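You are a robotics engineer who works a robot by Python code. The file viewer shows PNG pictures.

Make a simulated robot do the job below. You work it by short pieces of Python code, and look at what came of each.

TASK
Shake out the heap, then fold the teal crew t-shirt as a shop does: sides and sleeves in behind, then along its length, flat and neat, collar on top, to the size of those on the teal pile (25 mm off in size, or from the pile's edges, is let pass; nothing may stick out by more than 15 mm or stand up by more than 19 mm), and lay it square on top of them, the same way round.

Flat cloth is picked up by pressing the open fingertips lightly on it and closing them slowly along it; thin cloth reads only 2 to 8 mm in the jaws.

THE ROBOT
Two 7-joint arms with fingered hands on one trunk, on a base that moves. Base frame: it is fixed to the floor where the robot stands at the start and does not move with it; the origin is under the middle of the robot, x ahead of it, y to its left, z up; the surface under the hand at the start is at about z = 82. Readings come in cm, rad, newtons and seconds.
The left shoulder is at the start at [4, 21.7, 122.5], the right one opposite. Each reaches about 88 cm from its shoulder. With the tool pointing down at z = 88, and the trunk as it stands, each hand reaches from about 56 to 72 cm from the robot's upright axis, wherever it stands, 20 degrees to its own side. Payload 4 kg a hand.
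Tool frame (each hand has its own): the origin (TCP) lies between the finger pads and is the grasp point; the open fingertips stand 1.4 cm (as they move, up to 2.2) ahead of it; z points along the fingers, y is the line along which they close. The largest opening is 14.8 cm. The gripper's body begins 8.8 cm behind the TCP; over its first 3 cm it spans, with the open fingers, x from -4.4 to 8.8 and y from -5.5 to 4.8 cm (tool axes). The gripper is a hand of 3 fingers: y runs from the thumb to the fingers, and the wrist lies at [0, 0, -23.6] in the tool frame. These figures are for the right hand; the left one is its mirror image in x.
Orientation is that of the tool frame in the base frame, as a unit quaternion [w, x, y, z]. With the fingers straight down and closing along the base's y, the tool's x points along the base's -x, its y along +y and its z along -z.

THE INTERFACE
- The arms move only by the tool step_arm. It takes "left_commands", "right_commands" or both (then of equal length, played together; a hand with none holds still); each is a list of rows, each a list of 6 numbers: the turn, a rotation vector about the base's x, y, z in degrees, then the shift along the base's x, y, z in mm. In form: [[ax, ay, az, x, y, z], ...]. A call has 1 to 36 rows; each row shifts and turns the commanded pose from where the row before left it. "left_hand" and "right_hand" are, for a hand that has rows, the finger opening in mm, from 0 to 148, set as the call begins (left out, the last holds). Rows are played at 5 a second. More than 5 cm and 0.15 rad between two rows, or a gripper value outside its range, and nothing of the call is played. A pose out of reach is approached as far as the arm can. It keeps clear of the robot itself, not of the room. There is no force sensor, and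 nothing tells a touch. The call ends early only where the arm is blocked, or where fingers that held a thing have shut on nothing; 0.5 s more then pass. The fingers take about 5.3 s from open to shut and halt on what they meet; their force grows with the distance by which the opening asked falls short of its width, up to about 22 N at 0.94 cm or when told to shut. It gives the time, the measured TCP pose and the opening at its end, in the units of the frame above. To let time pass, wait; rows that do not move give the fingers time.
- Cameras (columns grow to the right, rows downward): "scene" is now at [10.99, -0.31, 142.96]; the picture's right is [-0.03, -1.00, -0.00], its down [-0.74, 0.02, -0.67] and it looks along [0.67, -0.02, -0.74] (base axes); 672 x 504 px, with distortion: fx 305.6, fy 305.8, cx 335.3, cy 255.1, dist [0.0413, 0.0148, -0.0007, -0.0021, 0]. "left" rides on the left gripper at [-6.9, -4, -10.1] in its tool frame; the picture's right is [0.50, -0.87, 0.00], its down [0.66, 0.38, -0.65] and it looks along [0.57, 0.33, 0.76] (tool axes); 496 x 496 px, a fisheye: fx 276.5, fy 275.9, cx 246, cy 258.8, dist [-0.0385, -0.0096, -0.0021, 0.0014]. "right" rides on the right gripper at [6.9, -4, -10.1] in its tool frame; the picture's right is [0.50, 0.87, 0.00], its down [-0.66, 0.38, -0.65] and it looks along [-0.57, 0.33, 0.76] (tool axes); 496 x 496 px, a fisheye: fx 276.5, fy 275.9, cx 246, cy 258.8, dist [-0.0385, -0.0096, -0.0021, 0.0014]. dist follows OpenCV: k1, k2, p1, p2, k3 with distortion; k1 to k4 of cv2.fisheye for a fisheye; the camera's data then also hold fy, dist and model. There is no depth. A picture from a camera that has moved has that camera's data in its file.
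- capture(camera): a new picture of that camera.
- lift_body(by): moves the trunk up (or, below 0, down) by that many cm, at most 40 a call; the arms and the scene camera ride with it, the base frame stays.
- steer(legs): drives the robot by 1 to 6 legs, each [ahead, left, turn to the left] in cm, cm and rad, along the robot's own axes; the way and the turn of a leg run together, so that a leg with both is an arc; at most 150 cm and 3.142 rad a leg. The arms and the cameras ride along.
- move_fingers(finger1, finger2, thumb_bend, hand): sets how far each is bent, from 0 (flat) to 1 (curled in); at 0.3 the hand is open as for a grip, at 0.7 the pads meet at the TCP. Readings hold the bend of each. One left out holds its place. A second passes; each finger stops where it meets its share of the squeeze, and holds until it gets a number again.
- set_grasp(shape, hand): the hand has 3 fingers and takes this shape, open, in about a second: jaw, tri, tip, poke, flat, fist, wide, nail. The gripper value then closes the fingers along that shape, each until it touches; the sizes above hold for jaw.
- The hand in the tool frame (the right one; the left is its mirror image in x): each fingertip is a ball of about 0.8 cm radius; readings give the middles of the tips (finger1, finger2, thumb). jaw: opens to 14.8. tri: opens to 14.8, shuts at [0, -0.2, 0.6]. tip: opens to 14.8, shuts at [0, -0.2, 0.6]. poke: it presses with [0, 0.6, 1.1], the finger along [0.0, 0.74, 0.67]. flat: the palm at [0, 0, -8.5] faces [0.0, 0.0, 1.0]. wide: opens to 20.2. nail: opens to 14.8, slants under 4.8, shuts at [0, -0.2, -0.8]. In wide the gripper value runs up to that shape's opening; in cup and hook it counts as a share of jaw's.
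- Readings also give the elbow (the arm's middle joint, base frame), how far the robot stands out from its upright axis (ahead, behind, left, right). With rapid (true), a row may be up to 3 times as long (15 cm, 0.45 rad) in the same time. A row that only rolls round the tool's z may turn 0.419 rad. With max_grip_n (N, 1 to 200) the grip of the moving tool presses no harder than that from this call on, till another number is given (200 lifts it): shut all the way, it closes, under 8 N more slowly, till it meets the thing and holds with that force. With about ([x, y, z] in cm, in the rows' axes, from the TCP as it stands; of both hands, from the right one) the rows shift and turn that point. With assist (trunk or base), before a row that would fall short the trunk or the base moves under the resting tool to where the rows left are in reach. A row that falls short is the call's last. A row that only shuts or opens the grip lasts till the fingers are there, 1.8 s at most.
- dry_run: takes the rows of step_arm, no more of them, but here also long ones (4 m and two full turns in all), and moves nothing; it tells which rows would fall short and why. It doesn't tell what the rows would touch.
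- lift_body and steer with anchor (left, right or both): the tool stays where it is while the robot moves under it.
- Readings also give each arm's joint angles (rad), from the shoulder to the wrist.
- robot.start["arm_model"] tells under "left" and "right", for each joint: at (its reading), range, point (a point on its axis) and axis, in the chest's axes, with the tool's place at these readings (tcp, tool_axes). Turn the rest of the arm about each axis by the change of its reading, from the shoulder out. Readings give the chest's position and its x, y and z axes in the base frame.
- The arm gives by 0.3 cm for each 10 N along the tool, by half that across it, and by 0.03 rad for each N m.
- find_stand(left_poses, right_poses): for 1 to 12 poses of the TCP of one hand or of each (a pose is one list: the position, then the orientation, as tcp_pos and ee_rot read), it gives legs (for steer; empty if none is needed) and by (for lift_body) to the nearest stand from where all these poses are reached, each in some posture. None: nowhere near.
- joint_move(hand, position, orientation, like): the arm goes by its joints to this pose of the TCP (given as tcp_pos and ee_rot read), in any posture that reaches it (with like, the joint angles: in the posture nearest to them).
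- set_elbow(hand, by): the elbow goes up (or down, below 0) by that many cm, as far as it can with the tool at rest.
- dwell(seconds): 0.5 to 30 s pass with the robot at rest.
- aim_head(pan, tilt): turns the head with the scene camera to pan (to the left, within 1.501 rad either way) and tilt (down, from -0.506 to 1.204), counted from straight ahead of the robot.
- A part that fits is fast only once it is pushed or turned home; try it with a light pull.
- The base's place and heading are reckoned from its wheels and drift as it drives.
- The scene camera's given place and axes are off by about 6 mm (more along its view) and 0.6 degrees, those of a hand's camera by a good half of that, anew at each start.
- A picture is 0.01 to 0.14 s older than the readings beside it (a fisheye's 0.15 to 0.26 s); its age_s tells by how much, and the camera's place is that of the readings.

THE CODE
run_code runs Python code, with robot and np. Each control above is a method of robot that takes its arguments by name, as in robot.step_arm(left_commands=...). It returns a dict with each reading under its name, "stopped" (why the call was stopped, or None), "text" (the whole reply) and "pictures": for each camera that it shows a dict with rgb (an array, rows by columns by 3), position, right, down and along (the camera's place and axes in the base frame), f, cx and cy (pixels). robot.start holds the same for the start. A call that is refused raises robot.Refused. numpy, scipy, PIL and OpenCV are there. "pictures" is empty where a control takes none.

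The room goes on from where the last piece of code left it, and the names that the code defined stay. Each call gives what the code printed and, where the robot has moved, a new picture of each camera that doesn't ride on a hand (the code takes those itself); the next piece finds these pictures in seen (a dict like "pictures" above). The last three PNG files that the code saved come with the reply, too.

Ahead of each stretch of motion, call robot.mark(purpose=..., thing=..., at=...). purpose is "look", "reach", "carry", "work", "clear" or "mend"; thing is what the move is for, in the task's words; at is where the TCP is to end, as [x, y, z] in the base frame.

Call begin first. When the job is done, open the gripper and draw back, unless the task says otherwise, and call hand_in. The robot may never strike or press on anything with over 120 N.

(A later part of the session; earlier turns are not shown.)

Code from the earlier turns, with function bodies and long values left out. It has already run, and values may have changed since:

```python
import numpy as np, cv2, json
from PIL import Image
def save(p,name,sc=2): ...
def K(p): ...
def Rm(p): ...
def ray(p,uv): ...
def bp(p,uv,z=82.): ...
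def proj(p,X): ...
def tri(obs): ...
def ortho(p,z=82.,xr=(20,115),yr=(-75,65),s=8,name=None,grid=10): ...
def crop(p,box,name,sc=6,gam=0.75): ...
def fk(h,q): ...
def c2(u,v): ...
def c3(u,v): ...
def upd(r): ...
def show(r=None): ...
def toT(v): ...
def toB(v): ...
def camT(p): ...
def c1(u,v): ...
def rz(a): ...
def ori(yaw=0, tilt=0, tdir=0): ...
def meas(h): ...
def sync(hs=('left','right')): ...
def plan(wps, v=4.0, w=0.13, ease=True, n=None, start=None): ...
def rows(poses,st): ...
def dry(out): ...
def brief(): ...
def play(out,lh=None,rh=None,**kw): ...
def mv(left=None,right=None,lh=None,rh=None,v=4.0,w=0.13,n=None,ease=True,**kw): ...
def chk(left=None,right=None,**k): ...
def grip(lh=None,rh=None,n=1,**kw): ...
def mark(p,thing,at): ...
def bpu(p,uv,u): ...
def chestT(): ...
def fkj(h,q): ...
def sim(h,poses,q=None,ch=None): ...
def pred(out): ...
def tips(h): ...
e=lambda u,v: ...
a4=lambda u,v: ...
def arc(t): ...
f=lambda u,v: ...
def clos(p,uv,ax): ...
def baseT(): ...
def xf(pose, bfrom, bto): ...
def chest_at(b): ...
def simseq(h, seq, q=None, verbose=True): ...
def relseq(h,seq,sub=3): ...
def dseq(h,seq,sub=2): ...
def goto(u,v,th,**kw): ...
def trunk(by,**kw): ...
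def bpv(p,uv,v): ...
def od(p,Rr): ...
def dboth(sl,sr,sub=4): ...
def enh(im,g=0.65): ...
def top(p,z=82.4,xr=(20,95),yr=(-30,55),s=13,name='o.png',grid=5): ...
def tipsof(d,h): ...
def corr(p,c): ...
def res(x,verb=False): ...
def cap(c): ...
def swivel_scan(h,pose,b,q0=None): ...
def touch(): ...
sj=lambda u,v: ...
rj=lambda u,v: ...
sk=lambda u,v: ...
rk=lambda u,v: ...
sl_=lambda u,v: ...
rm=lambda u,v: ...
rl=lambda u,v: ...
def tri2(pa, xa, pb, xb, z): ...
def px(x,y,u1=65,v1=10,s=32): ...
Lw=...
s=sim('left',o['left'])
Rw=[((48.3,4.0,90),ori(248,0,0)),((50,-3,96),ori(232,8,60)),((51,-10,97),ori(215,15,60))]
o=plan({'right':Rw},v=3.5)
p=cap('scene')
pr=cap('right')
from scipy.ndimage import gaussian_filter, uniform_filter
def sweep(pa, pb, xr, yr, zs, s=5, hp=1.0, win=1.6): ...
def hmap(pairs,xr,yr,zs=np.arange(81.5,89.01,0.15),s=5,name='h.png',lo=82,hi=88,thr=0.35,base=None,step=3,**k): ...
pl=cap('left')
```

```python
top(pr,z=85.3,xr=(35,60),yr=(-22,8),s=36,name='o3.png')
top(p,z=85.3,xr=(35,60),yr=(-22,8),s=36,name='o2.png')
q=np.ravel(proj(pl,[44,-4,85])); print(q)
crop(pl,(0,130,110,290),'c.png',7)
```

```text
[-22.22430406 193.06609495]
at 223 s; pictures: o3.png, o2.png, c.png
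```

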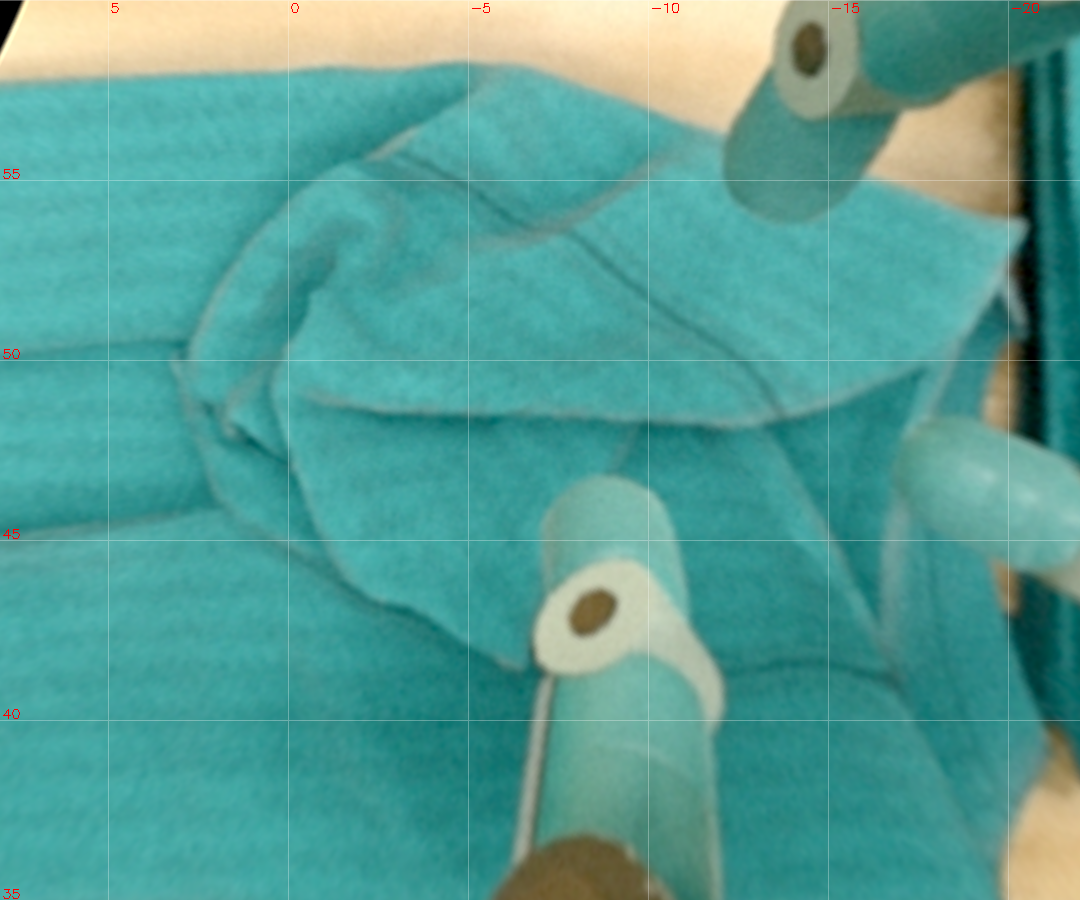

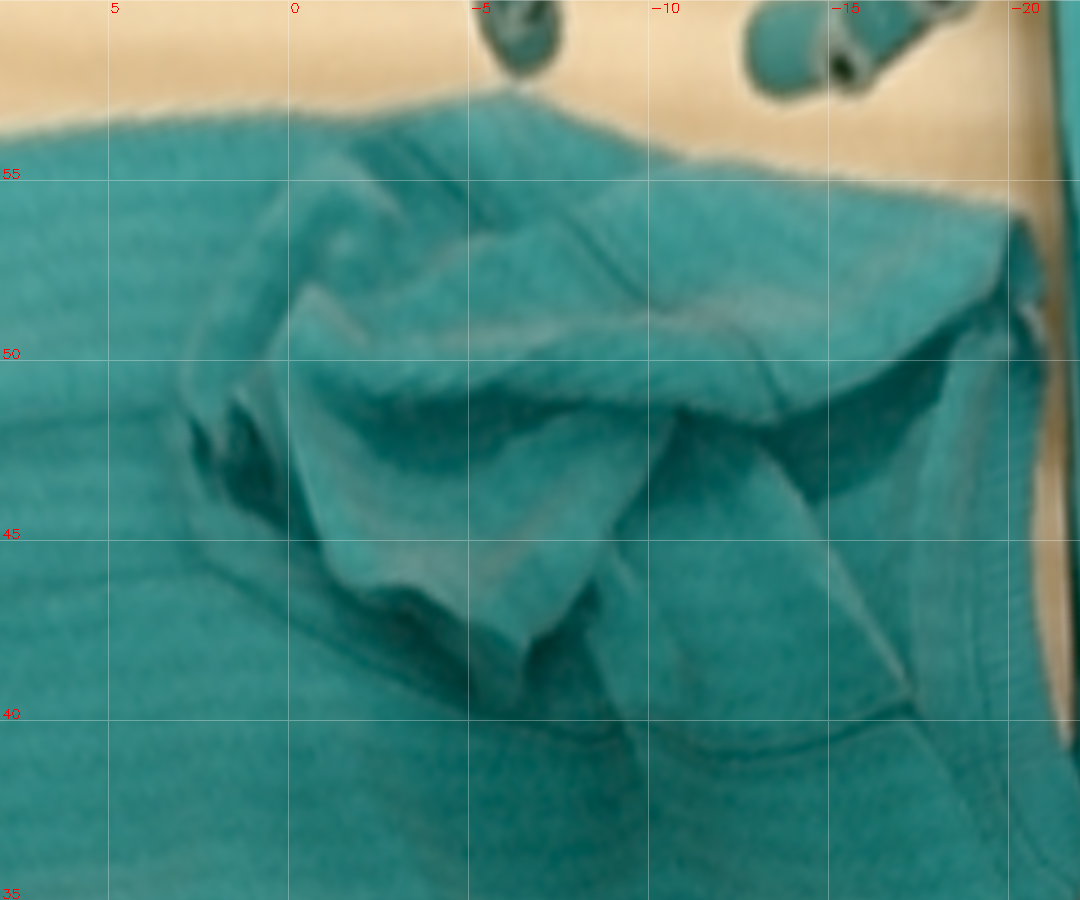

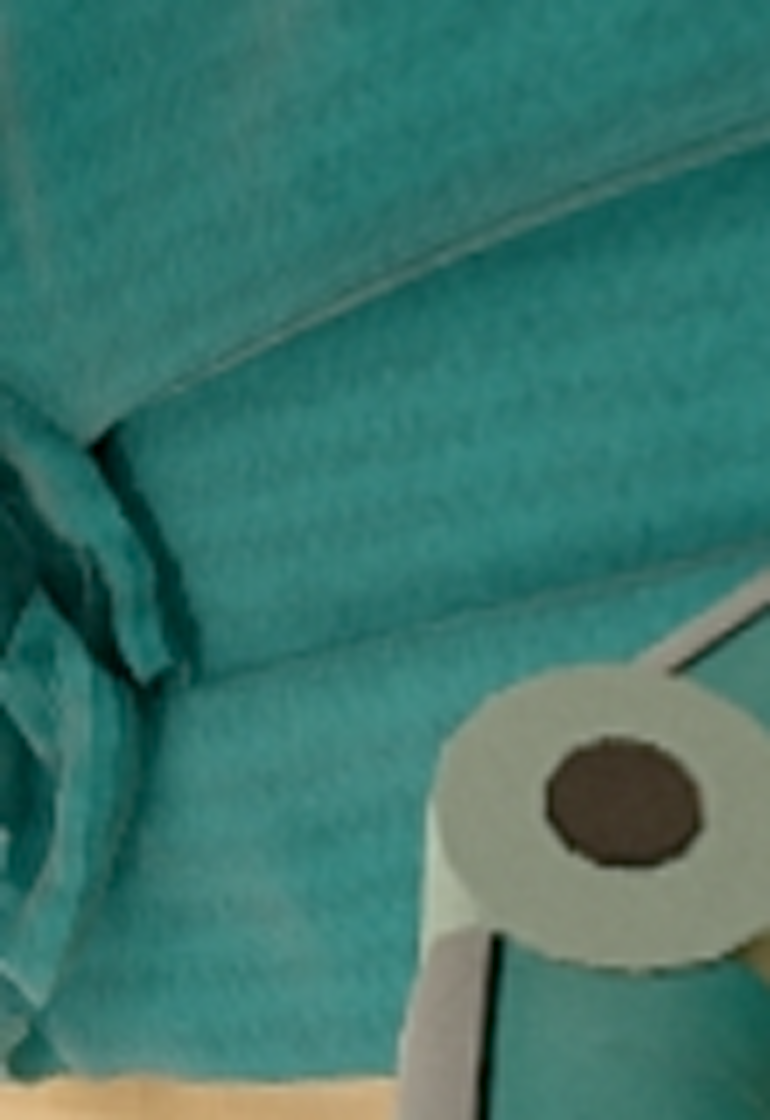

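```python
def tcp_for(tip,Rr,off): return np.array(tip,float)-Rr@np.array(off,float)
OR=ori(202,35,48); LOW=(-2.17,1.29,0.57)
print([(OR@np.array(t)).round(1) for t in ((2.27,1.32,.59),LOW,(0,-2.5,.64))])
a=tcp_for((39.6,-9.6,85.0),OR,LOW); print(a)
mark('mend','teal t-shirt, far sleeve corner',a)
Rw=[((43,-11.5,93),ori(208,27,52)),(a+np.array([-0.6,-0.8,2.0]),OR),(a,OR)]
o=plan({'right':Rw},v=3.2); pred(o)
mv(right=Rw,v=3.2,rh=36)
p=cap('scene'); 
pr=cap('right'); crop(pr,(100,60,400,330),'c.png',3.8)
crop(p,(320,262,450,362),'c2.png',8)
print(tips('right').round(1))
```

```text
[array([ 2.6, -0.3,  0.4]), array([-1. , -1.4, -1.9]), array([-0.8,  2.4,  0.1])]
[40.60553272 -8.17212424 86.90996722]
right rows 8 elbow end [ 41. -42. 117.] max v -42.0 min z 117.0 q end [ 1.57  0.32 -2.07  2.3  -2.93  1.25  0.03] qmin [ 1.6  0.3 -2.1  1.8 -2.9  1.  -1. ] qmax [ 1.9  0.4 -2.   2.4 -1.8  1.3  0. ]
Traceback (most recent call last):
  File "code94", line 8, in <module>
    mv(right=Rw,v=3.2,rh=36)
    ~~^^^^^^^^^^^^^^^^^^^^^^
  File "code7", line 71, in mv
    if not any('every row is in reach' in x for x in d): raise RuntimeError(d)
                                                         ^^^^^^^^^^^^^^^^^^^^^
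RuntimeError: ['right hand would fall short: row 7, 8 (row 7: joint 5 at its end (1 is at the shoulder); short by 1.2 cm and 0.017 rad; another posture of the arm reaches the last pose; with assist the robot looks for a place from which the rows are in reach)']
at 223 s; pictures: scene
```

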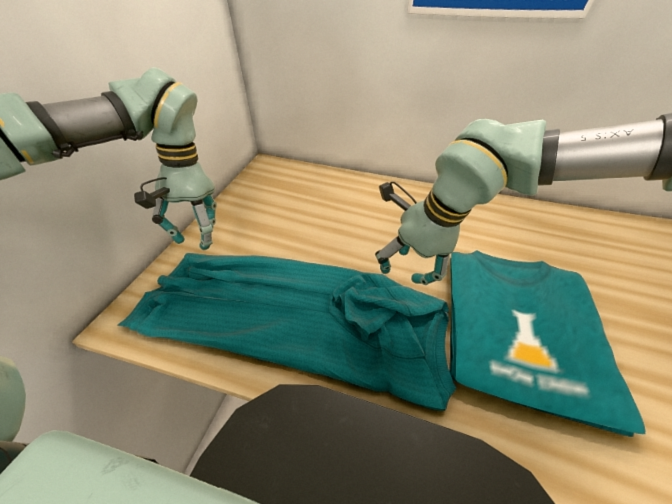

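```python
OR=ori(214,30,64)
print([(OR@np.array(t)).round(1) for t in ((2.27,1.32,.59),LOW,(0,-2.5,.64))])
a=tcp_for((41.0,-9.8,85.3),OR,LOW); print(a)
mark('mend','teal t-shirt, far sleeve corner',a)
Rw=[((44,-11.5,93),ori(214,24,62)),(a+np.array([-0.2,-0.9,2.0]),OR),(a,OR)]
o=plan({'right':Rw},v=3.2); pred(o)
mv(right=Rw,v=3.2,rh=36)
p=cap('scene'); 
pr=cap('right'); crop(pr,(100,60,400,330),'c.png',3.8)
crop(p,(320,262,450,362),'c2.png',8)
print(tips('right').round(1))
```

```text
[array([2.7, 0.3, 0.1]), array([-0.8, -1.7, -1.8]), array([-1.3,  2.2,  0.1])]
[41.80446472 -8.07721126 87.05577204]
right rows 7 elbow end [ 40. -44. 119.] max v -42.0 min z 119.0 q end [ 1.61  0.38 -2.03  2.16 -2.51  0.96 -0.35] qmin [ 1.6  0.3 -2.   1.8 -2.5  1.  -1. ] qmax [ 1.9  0.4 -2.   2.2 -1.8  1.1 -0.3]
[[44.4 -7.8 87. ]
 [41.  -9.8 85.2]
 [40.5 -5.8 87.1]]
at 225 s; pictures: scene, c.png, c2.png
```

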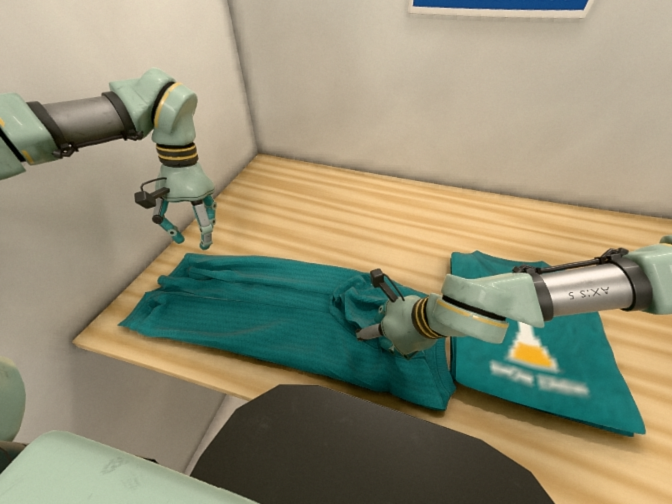

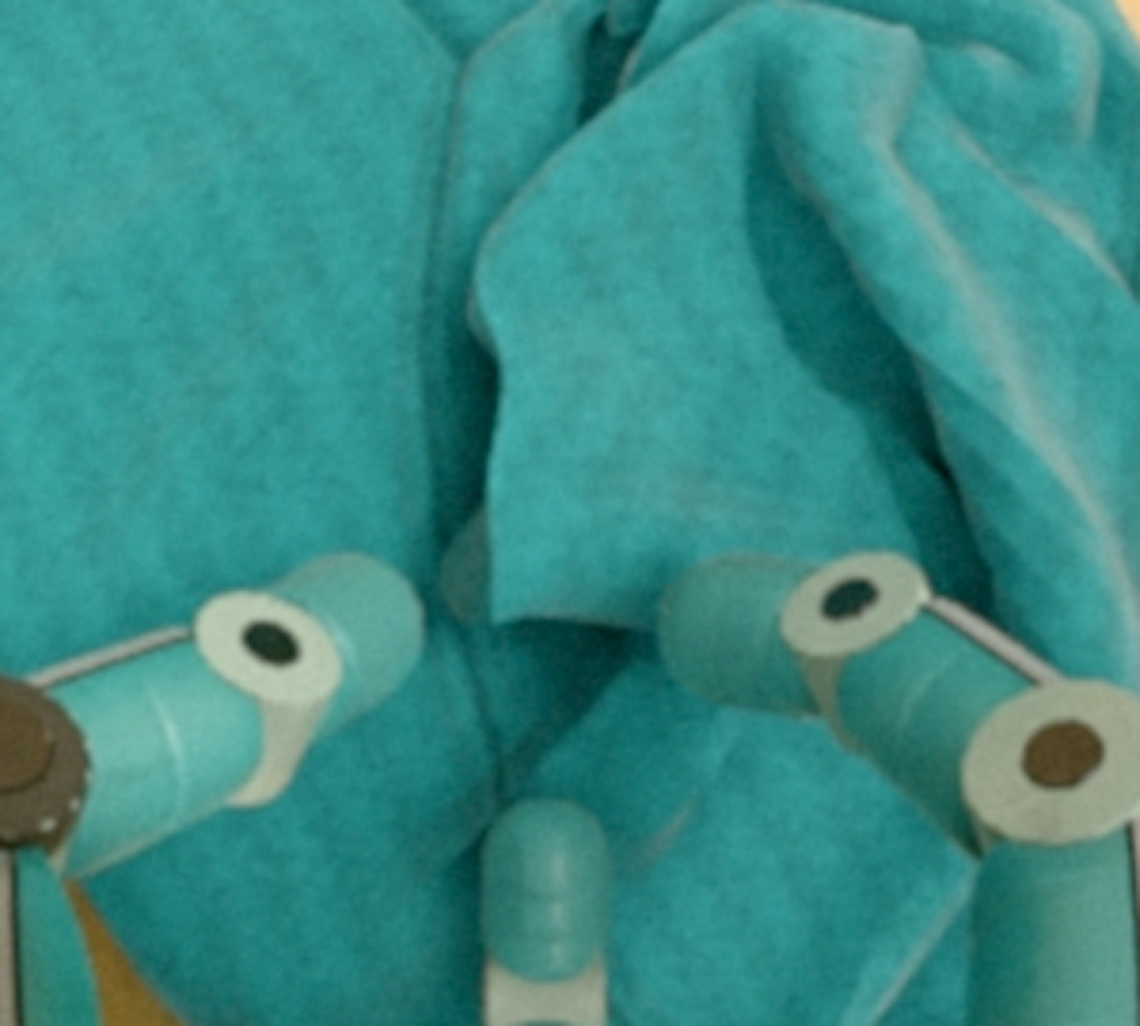

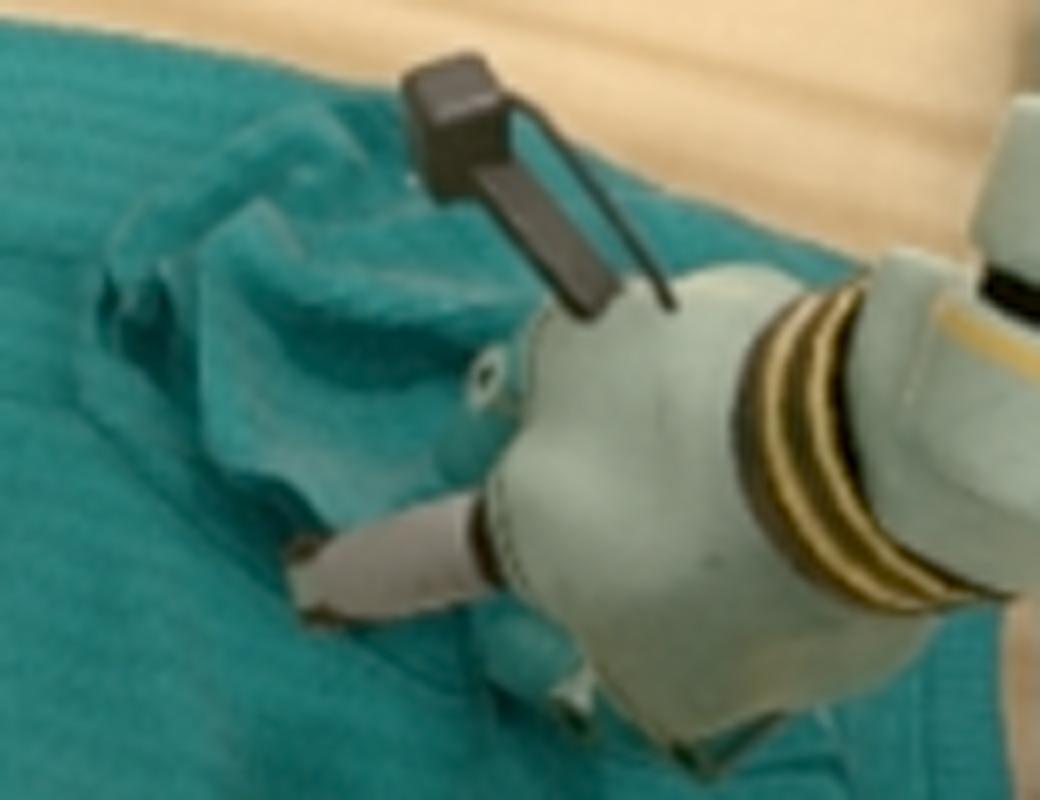

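```python
mv(right=[((42.5,-7.0,86.9),None),((43.0,-6.0,86.5),None)],n=3,ease=False)
mv(right=[((43.1,-5.9,86.2),None)],n=7,ease=False,rh=0)
pr=cap('right'); crop(pr,(100,60,400,330),'c.png',3.8)
touch()
```

```text
left cmd z 96.00 err [ 0.09  0.06 -0.09] tips [[-2.72, 1.54, 0.56], [2.69, 1.46, 0.54], [-0.04, -3.09, 0.61]] 4.58
right cmd z 86.20 err [ 0.02  0.04 -0.13] tips [[0.76, 0.44, 0.94], [-0.73, 0.57, 0.75], [0.01, -0.91, 0.8]] 0.0
at 230 s; pictures: scene, c.png
```

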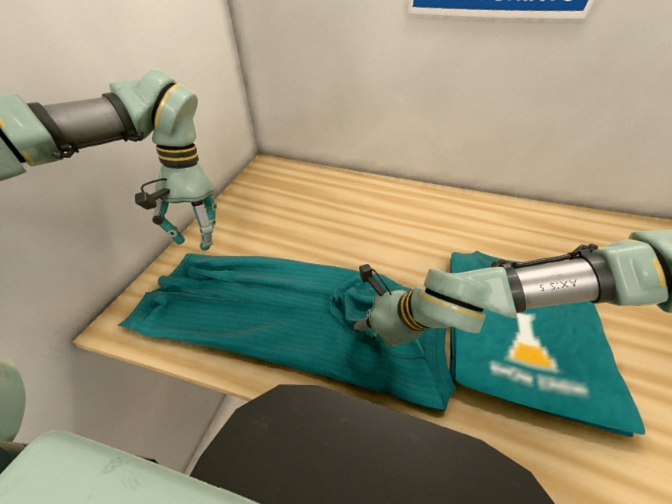

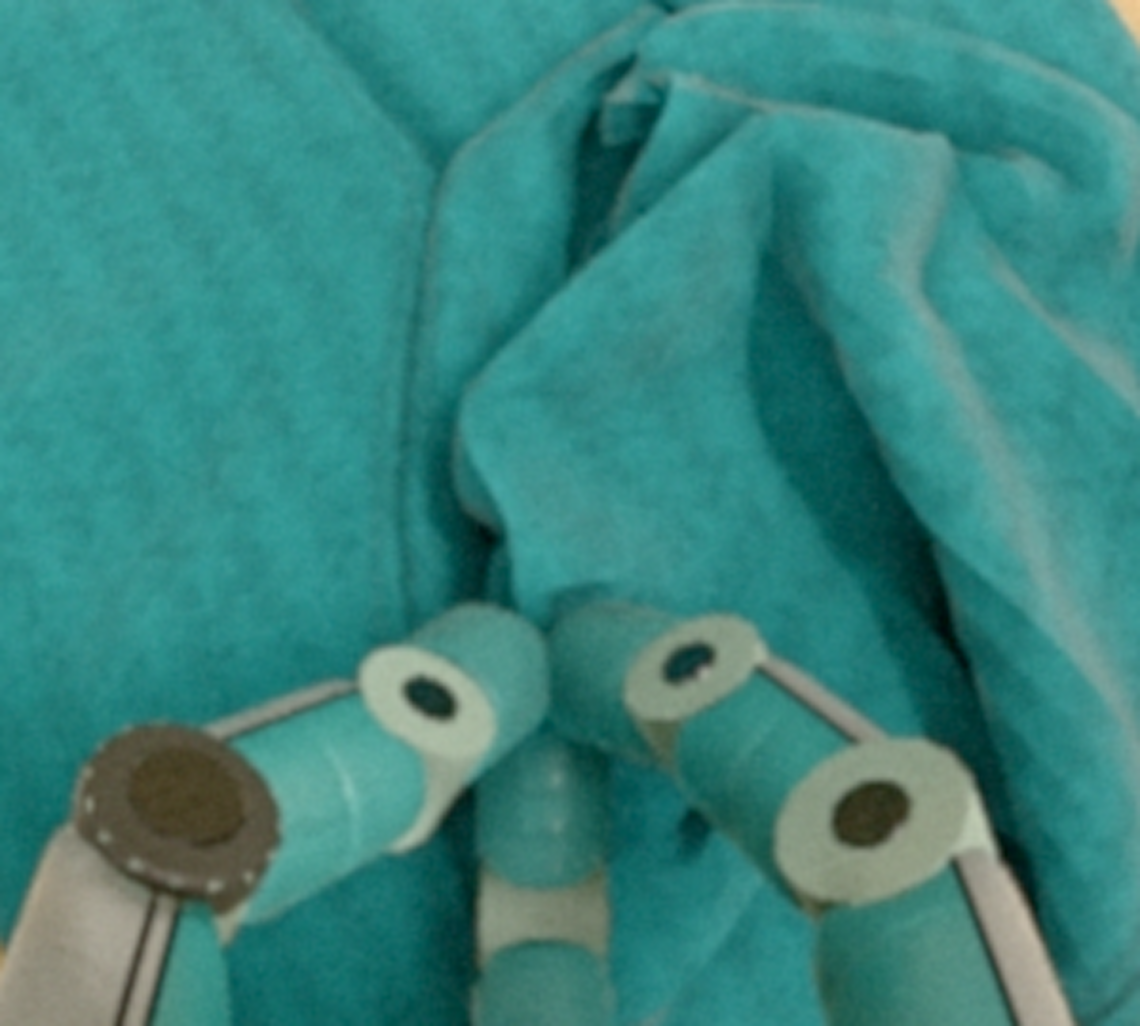

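```python
Rw=[((43.8,-8,90.5),OR),((48,-10.5,95),ori(212,31,62))]
mv(right=Rw,v=3)
p=cap('scene'); 
pr=cap('right'); save(pr,'r.png')
crop(p,(300,222,470,372),'c2.png',6)
```

```text
at 231 s; pictures: scene, r.png, c2.png
```

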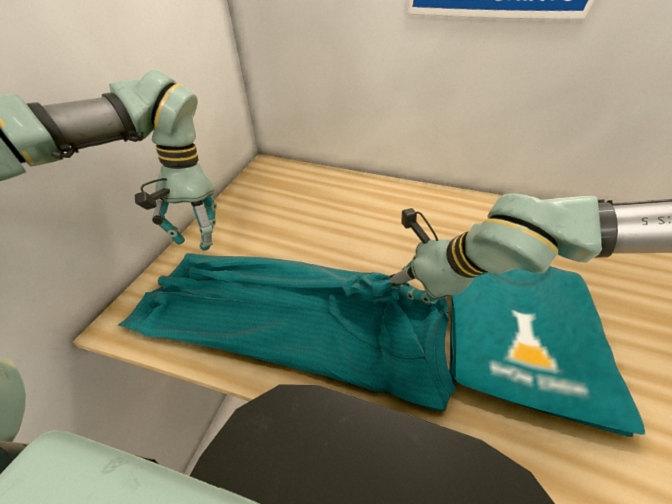

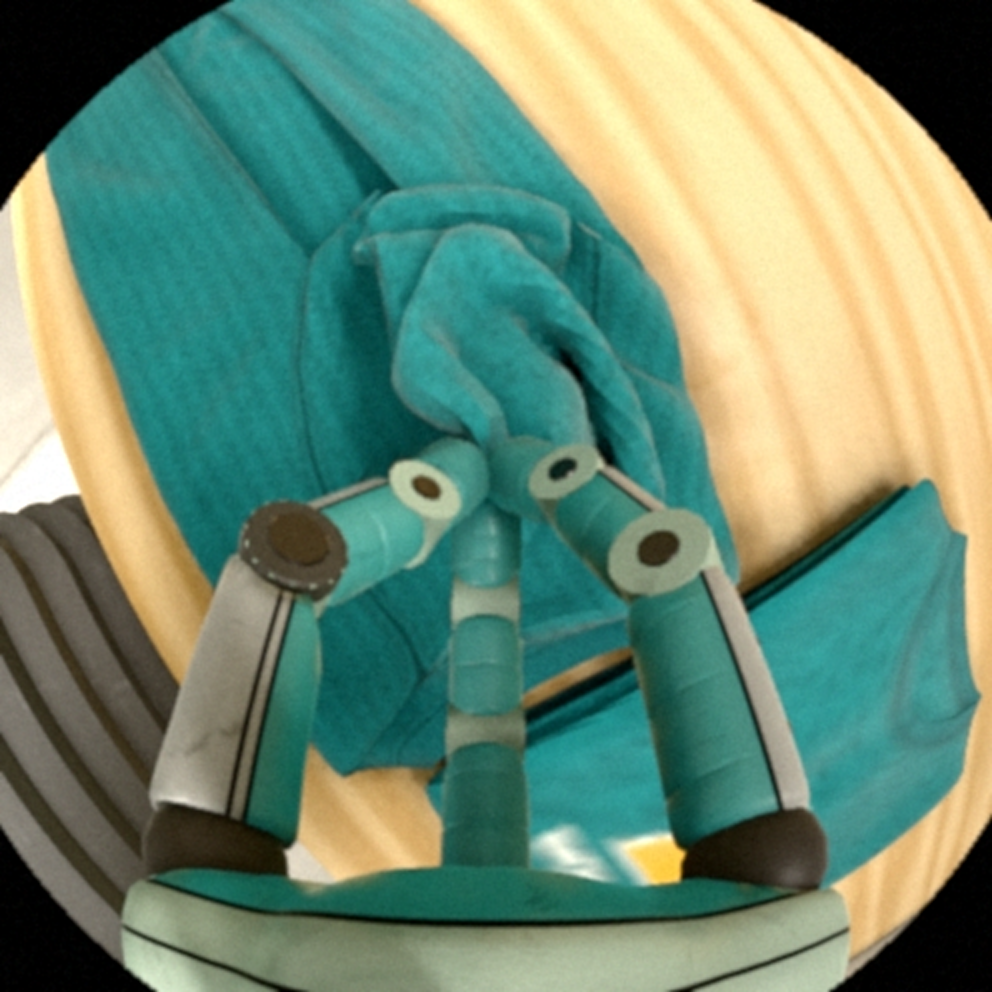

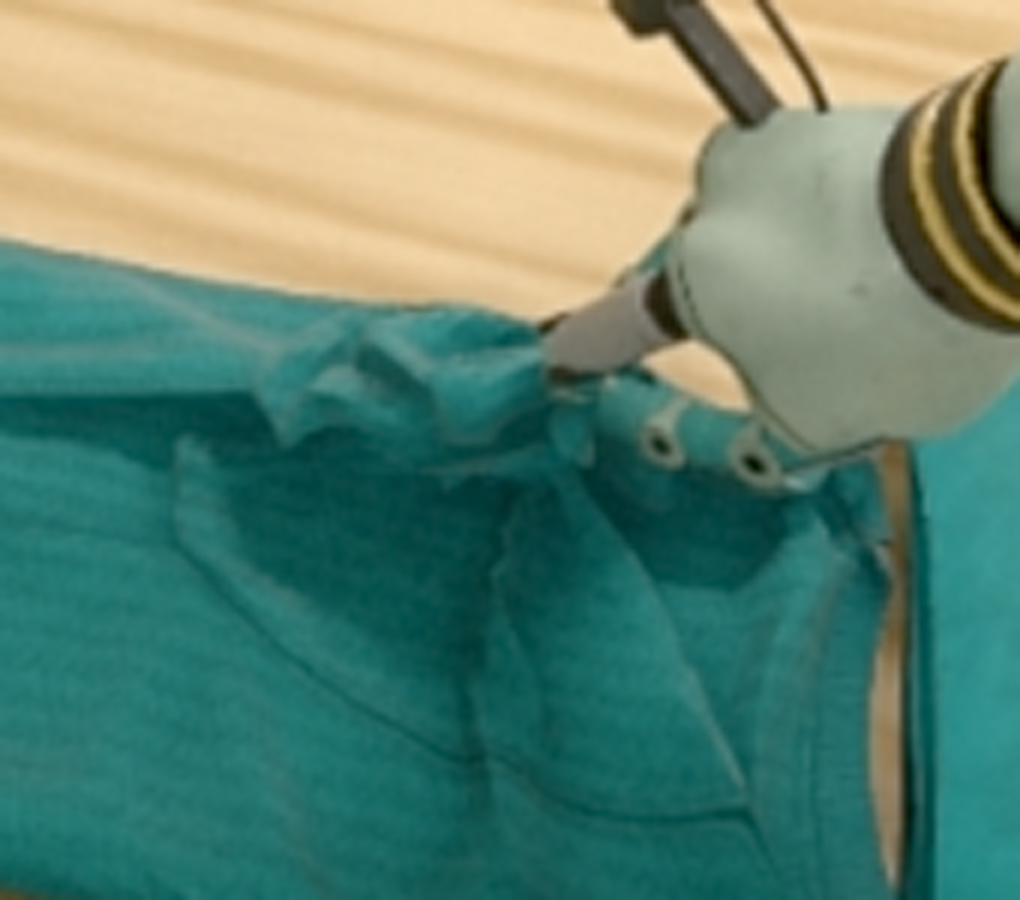

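```python
Rw=[((57,-12.5,98.7),ori(205,34,55)),((68.5,-12.5,95),ori(196,37,46))]
Lw=[((47,23,98),ori(185,10,-110)),((48,15,98),ori(160,18,-80))]
o=plan({'left':Lw,'right':Rw},v=3); pred(o)
mv(left=Lw,right=Rw,v=3)
p=cap('scene'); 
pr=cap('right'); save(pr,'r.png')
pl=cap('left'); save(pl,'l.png')
top(p,z=83.2,xr=(25,80),yr=(-30,50),s=15,name='o2.png')
brief()
```

```text
left rows 10 elbow end [ 26.  41. 118.] max v 41.0 min z 118.0 q end [ 1.55  1.06 -1.48  1.89 -1.88  1.65  1.55] qmin [ 1.6  1.1 -1.7  1.6 -2.1  1.6  1.6] qmax [ 1.7  1.1 -1.5  1.9 -1.9  2.1  1.8]
right rows 10 elbow end [ 40. -43. 121.] max v -43.0 min z 121.0 q end [ 1.65  0.34 -1.88  1.32 -1.77  0.79 -1.03] qmin [ 1.6  0.3 -1.9  1.3 -2.1  0.8 -1. ] qmax [ 1.8  0.5 -1.9  2.  -1.8  0.9 -0.7]
left tcp [48.1  15.03 97.92] err [ 0.1   0.03 -0.08] z-axis [ 0.05 -0.31 -0.95] w 4.58 elbow [ 26.  41. 119.] q [1.566, 1.075, -1.494, 1.909, -1.876, 1.644, 1.557]
right tcp [ 68.6  -12.44  94.88] err [ 0.1   0.06 -0.12] z-axis [ 0.42  0.44 -0.8 ] w 0.0 elbow [ 40. -43. 121.] q [1.655, 0.353, -1.881, 1.351, -1.784, 0.784, -1.005]
base [  1.1 -11.7] -0.004 chest z 118.5 t 234.4 stopped None
at 234 s; pictures: scene, r.png, l.png, o2.png
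```

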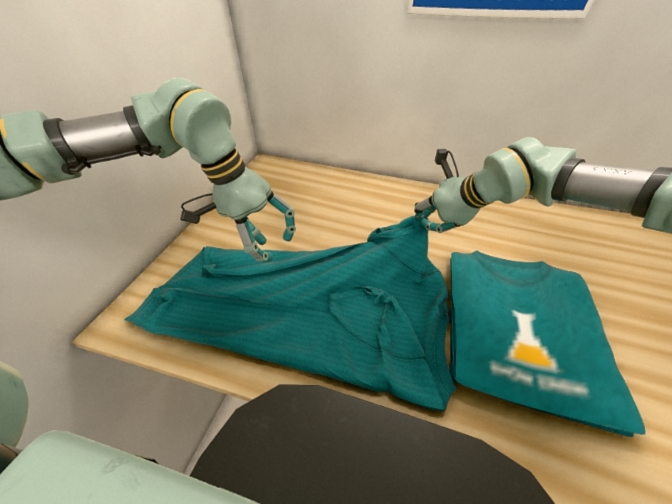

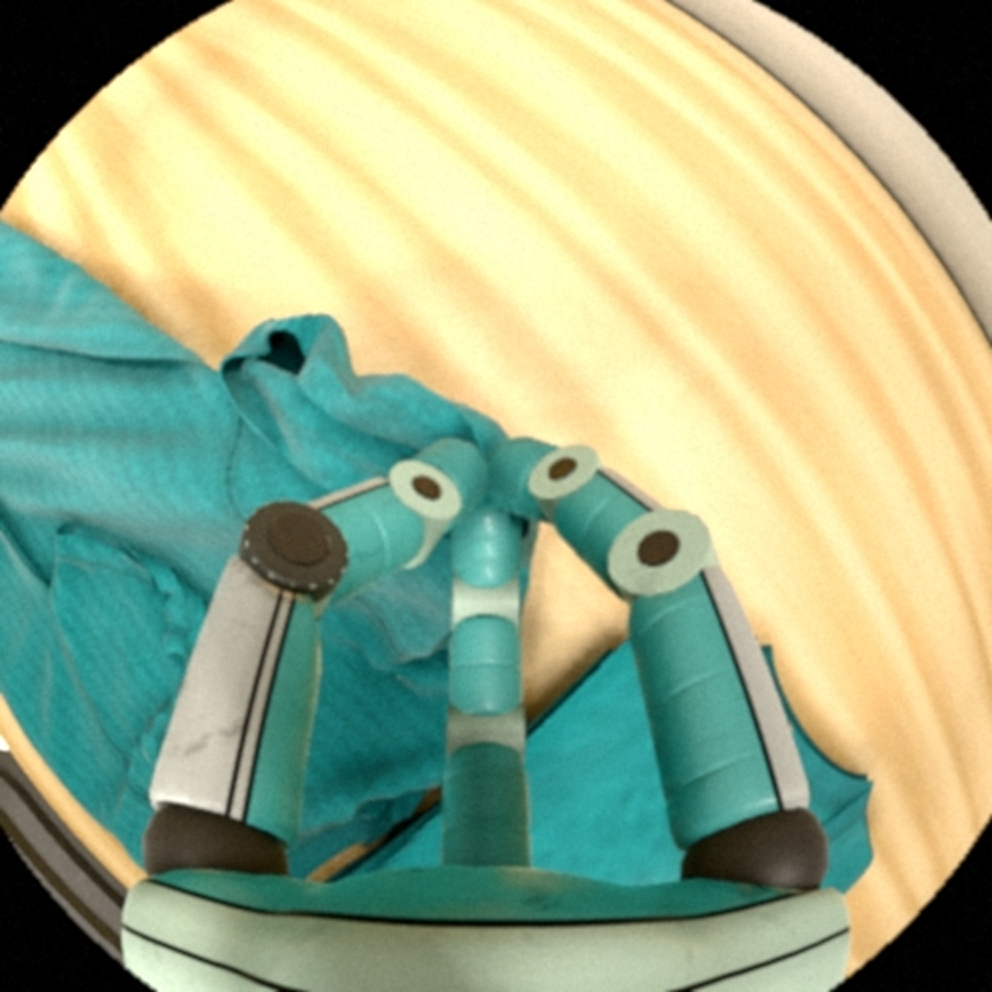

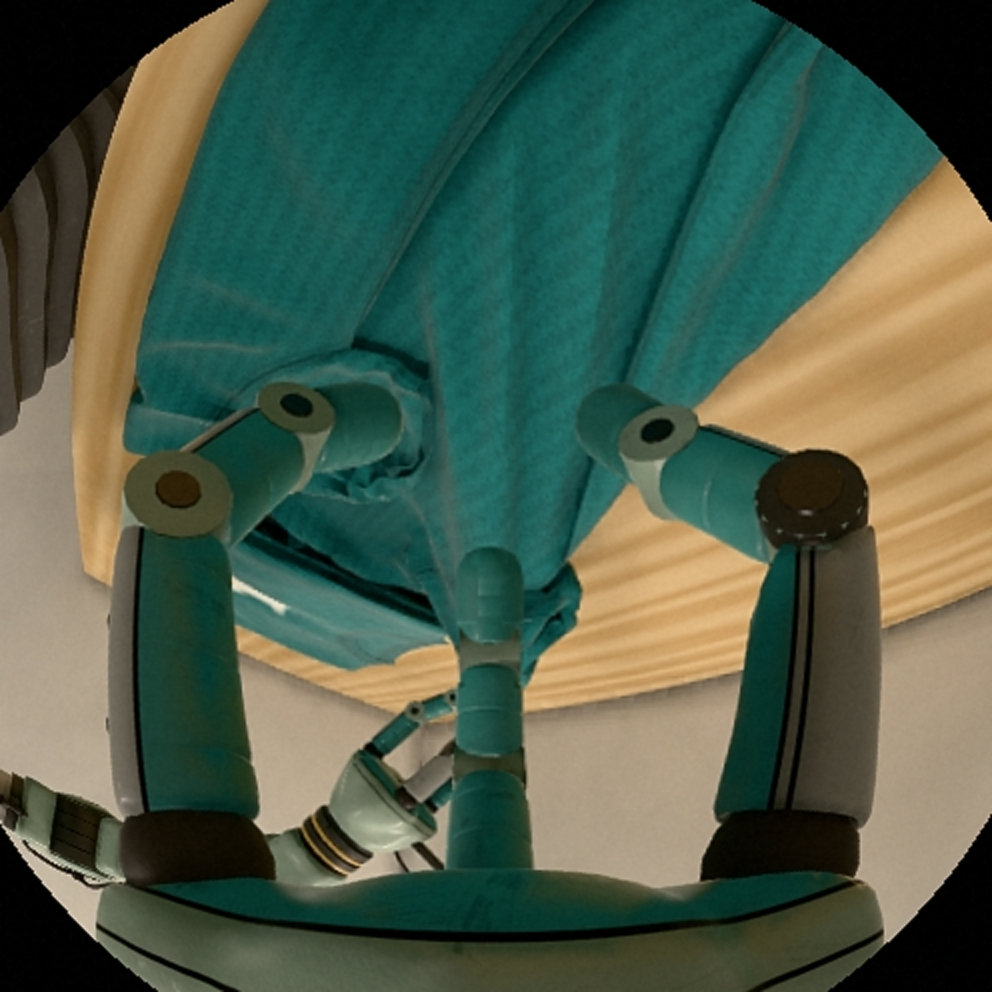

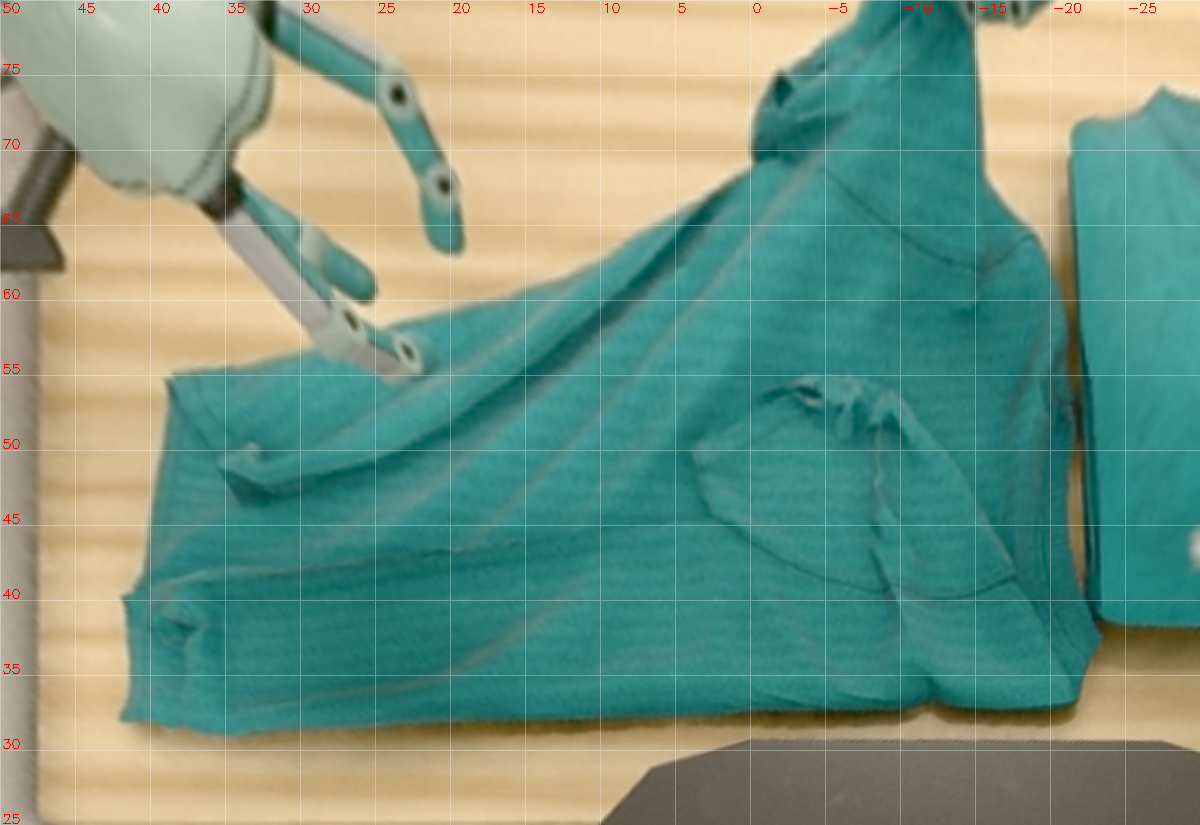

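```python
crop(pr,(90,130,280,290),'c.png',6)
crop(p,(355,195,455,275),'c2.png',11)
crop(pl,(200,260,310,360),'c3.png',9,0.6)
```

```text
at 234 s; pictures: c.png, c2.png, c3.png
```

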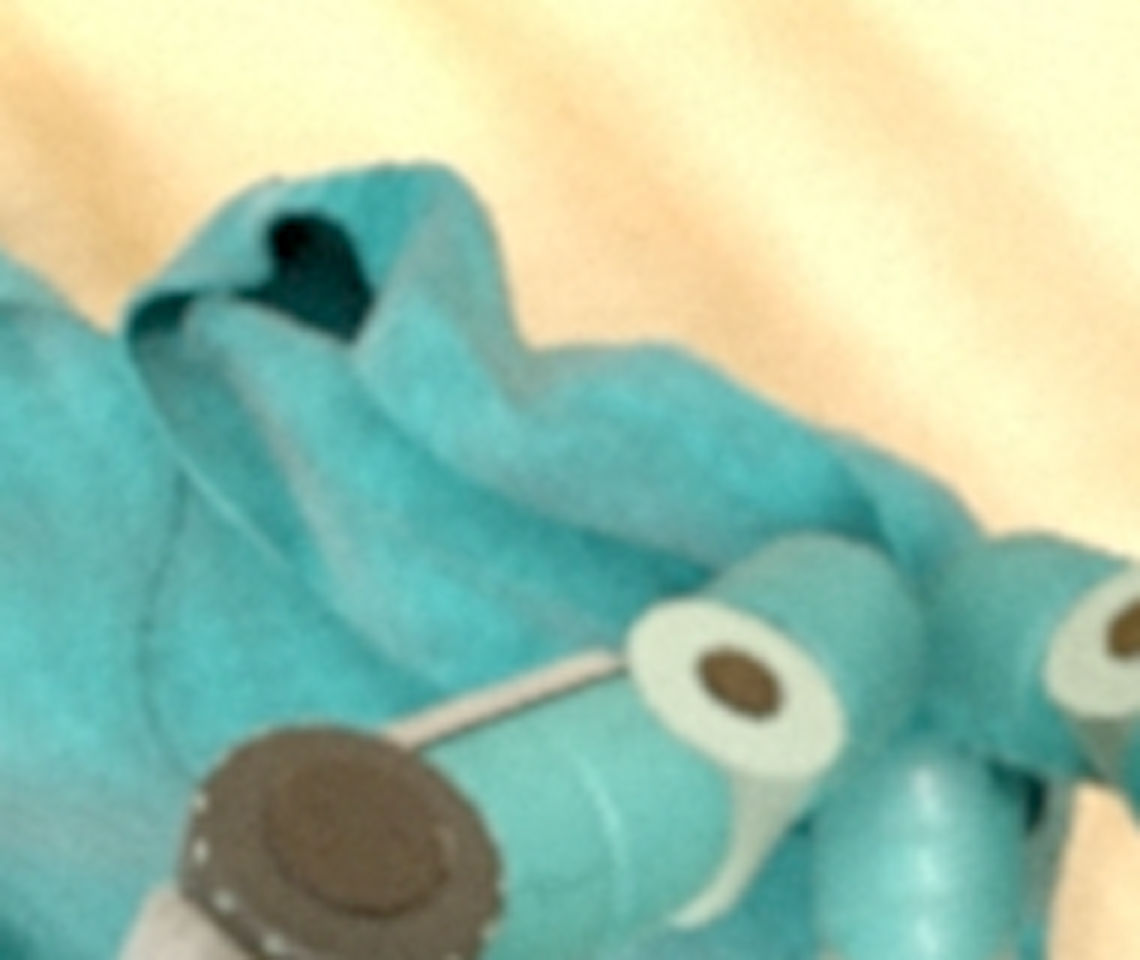

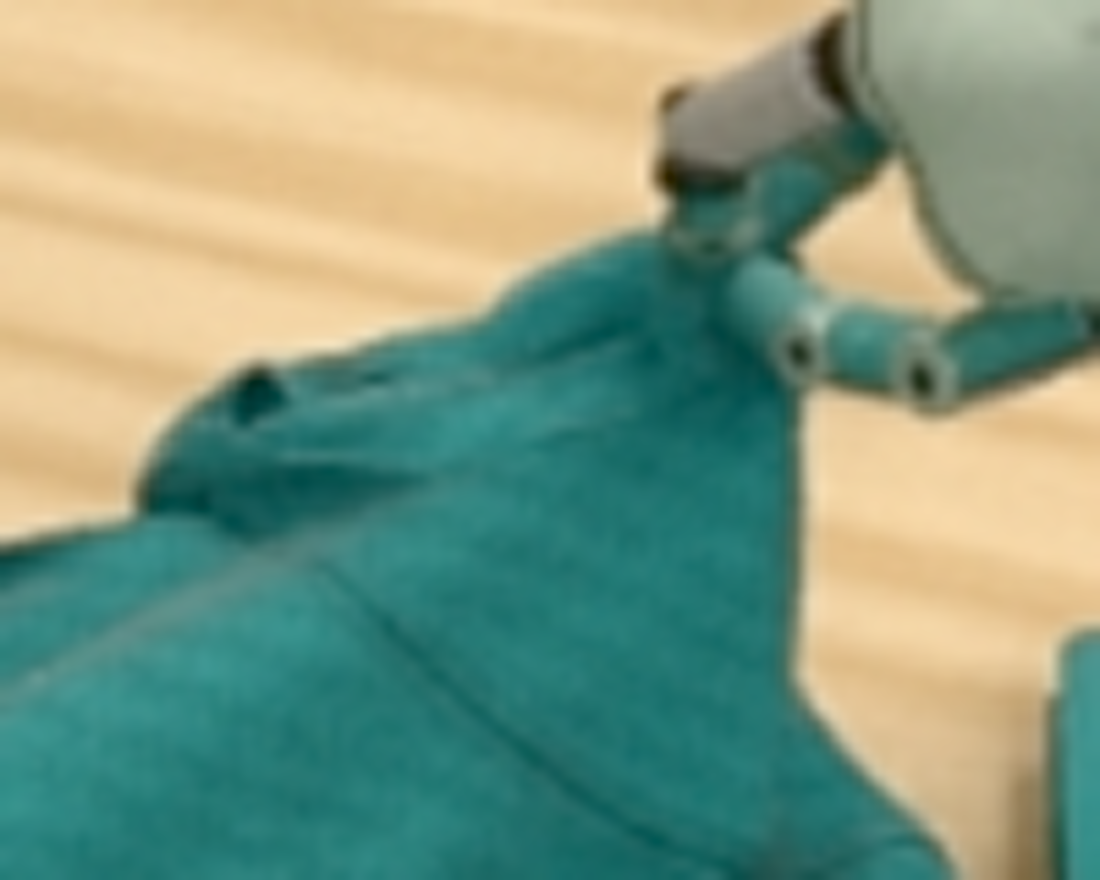

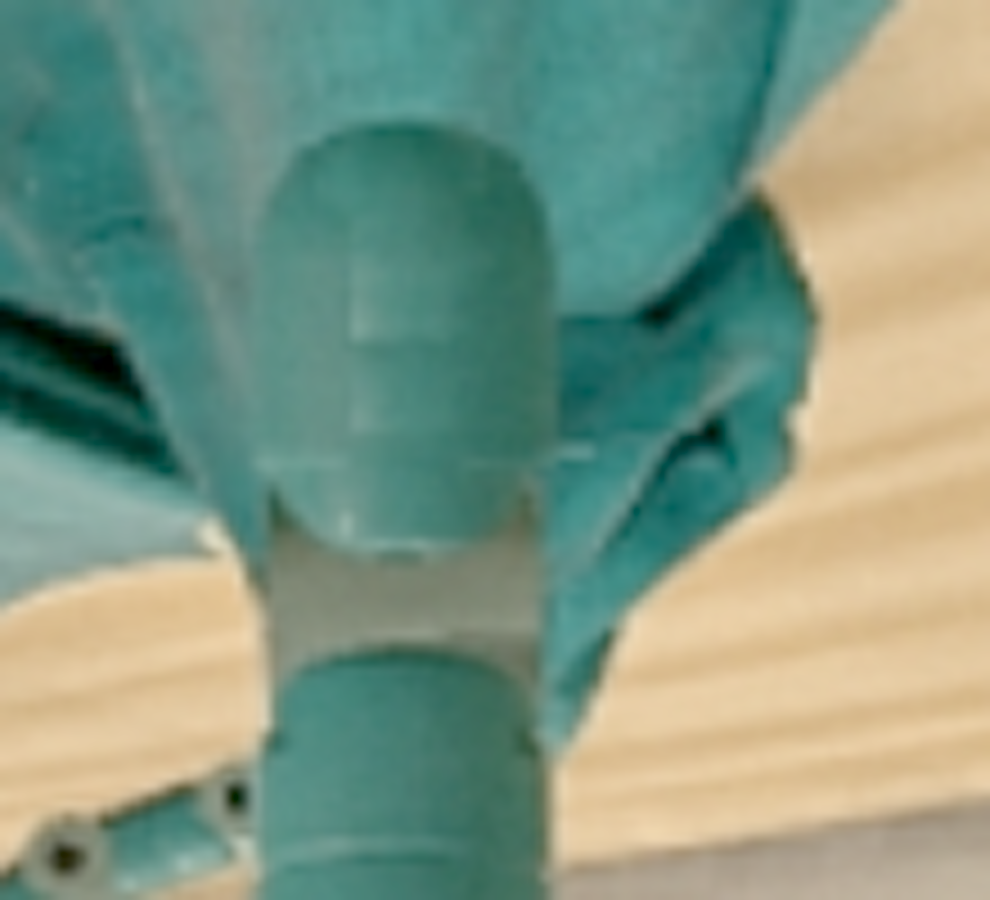

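```python
print('A',tri([(pr,(111.7,185.8)),(p,(367.7,240)),(pl,(284.1,280.9))]))
print('B',tri([(pr,(135.8,160)),(p,(378.2,228.2))]))
print('B2',tri([(pr,(135.8,160)),(pl,(290,296.7))]))
print('C',tri([(pr,(163,158)),(pl,(287.5,312))]))
print('hole',tri([(pr,(143,175)),(p,(378.5,230.8))]))
print('armpit',tri([(pr,(121,206)),(p,(370,242.3))]))
top(pr,z=87.5,xr=(55,78),yr=(-18,8),s=40,name='o3.png',grid=2)
```

```text
A (array([64.74887271, -0.61150827, 87.11022953]), [0.49, 0.66, 0.61])
B (array([67.39448603, -2.5826133 , 90.09739059]), [0.26, 0.26])
B2 (array([67.19531207, -1.11942188, 87.80727018]), [0.1, 0.1])
C (array([68.91723557, -3.23538443, 88.94482761]), [0.0, 0.0])
hole (array([67.06668237, -3.10360002, 89.33234343]), [0.13, 0.13])
armpit (array([63.98203029, -2.26328284, 87.70632522]), [0.62, 0.62])
at 234 s; pictures: o3.png
```

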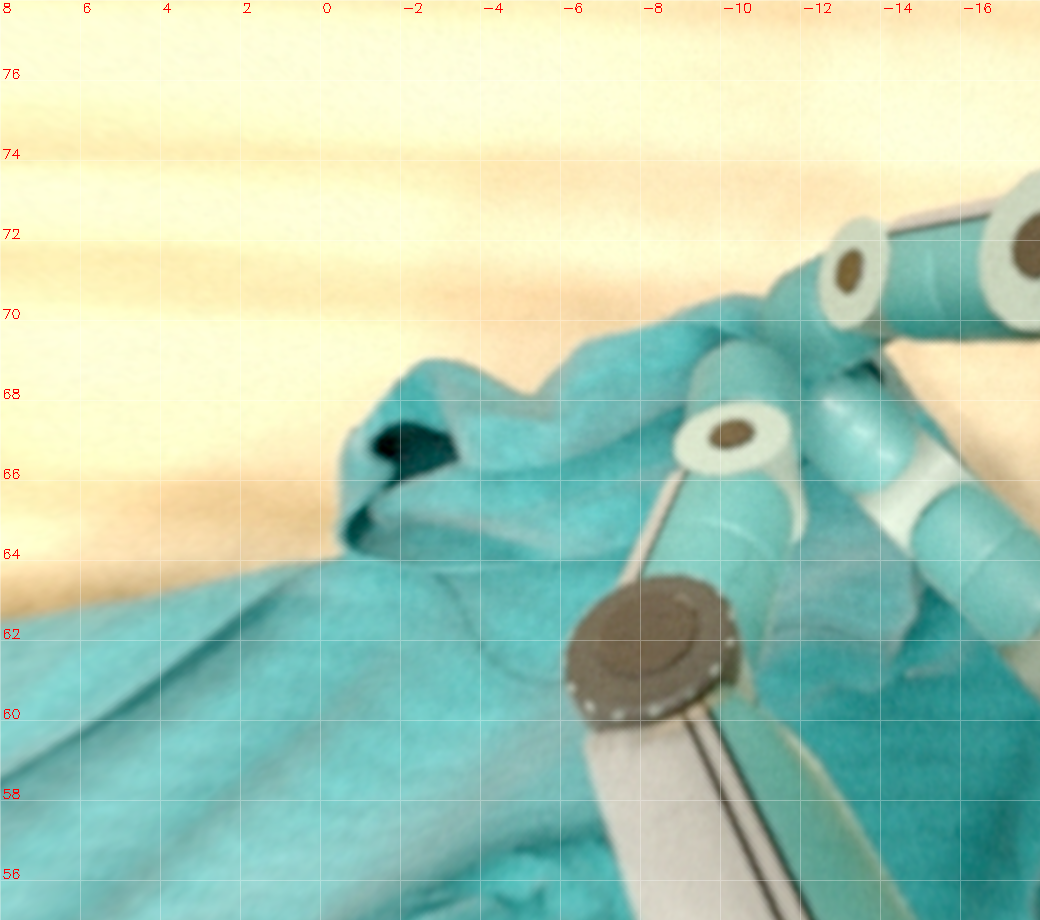

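```python
H,C=hmap([(p,pr)],(30,60),(-24,8),name='h.png',step=2,win=1.0,hp=0.7,thr=0.3)
top(pr,z=84.5,xr=(30,60),yr=(-24,8),s=32,name='o3.png')
top(p,z=84.5,xr=(30,60),yr=(-24,8),s=32,name='o2.png')
```

```text
at 234 s; pictures: h.png, o3.png, o2.png
```

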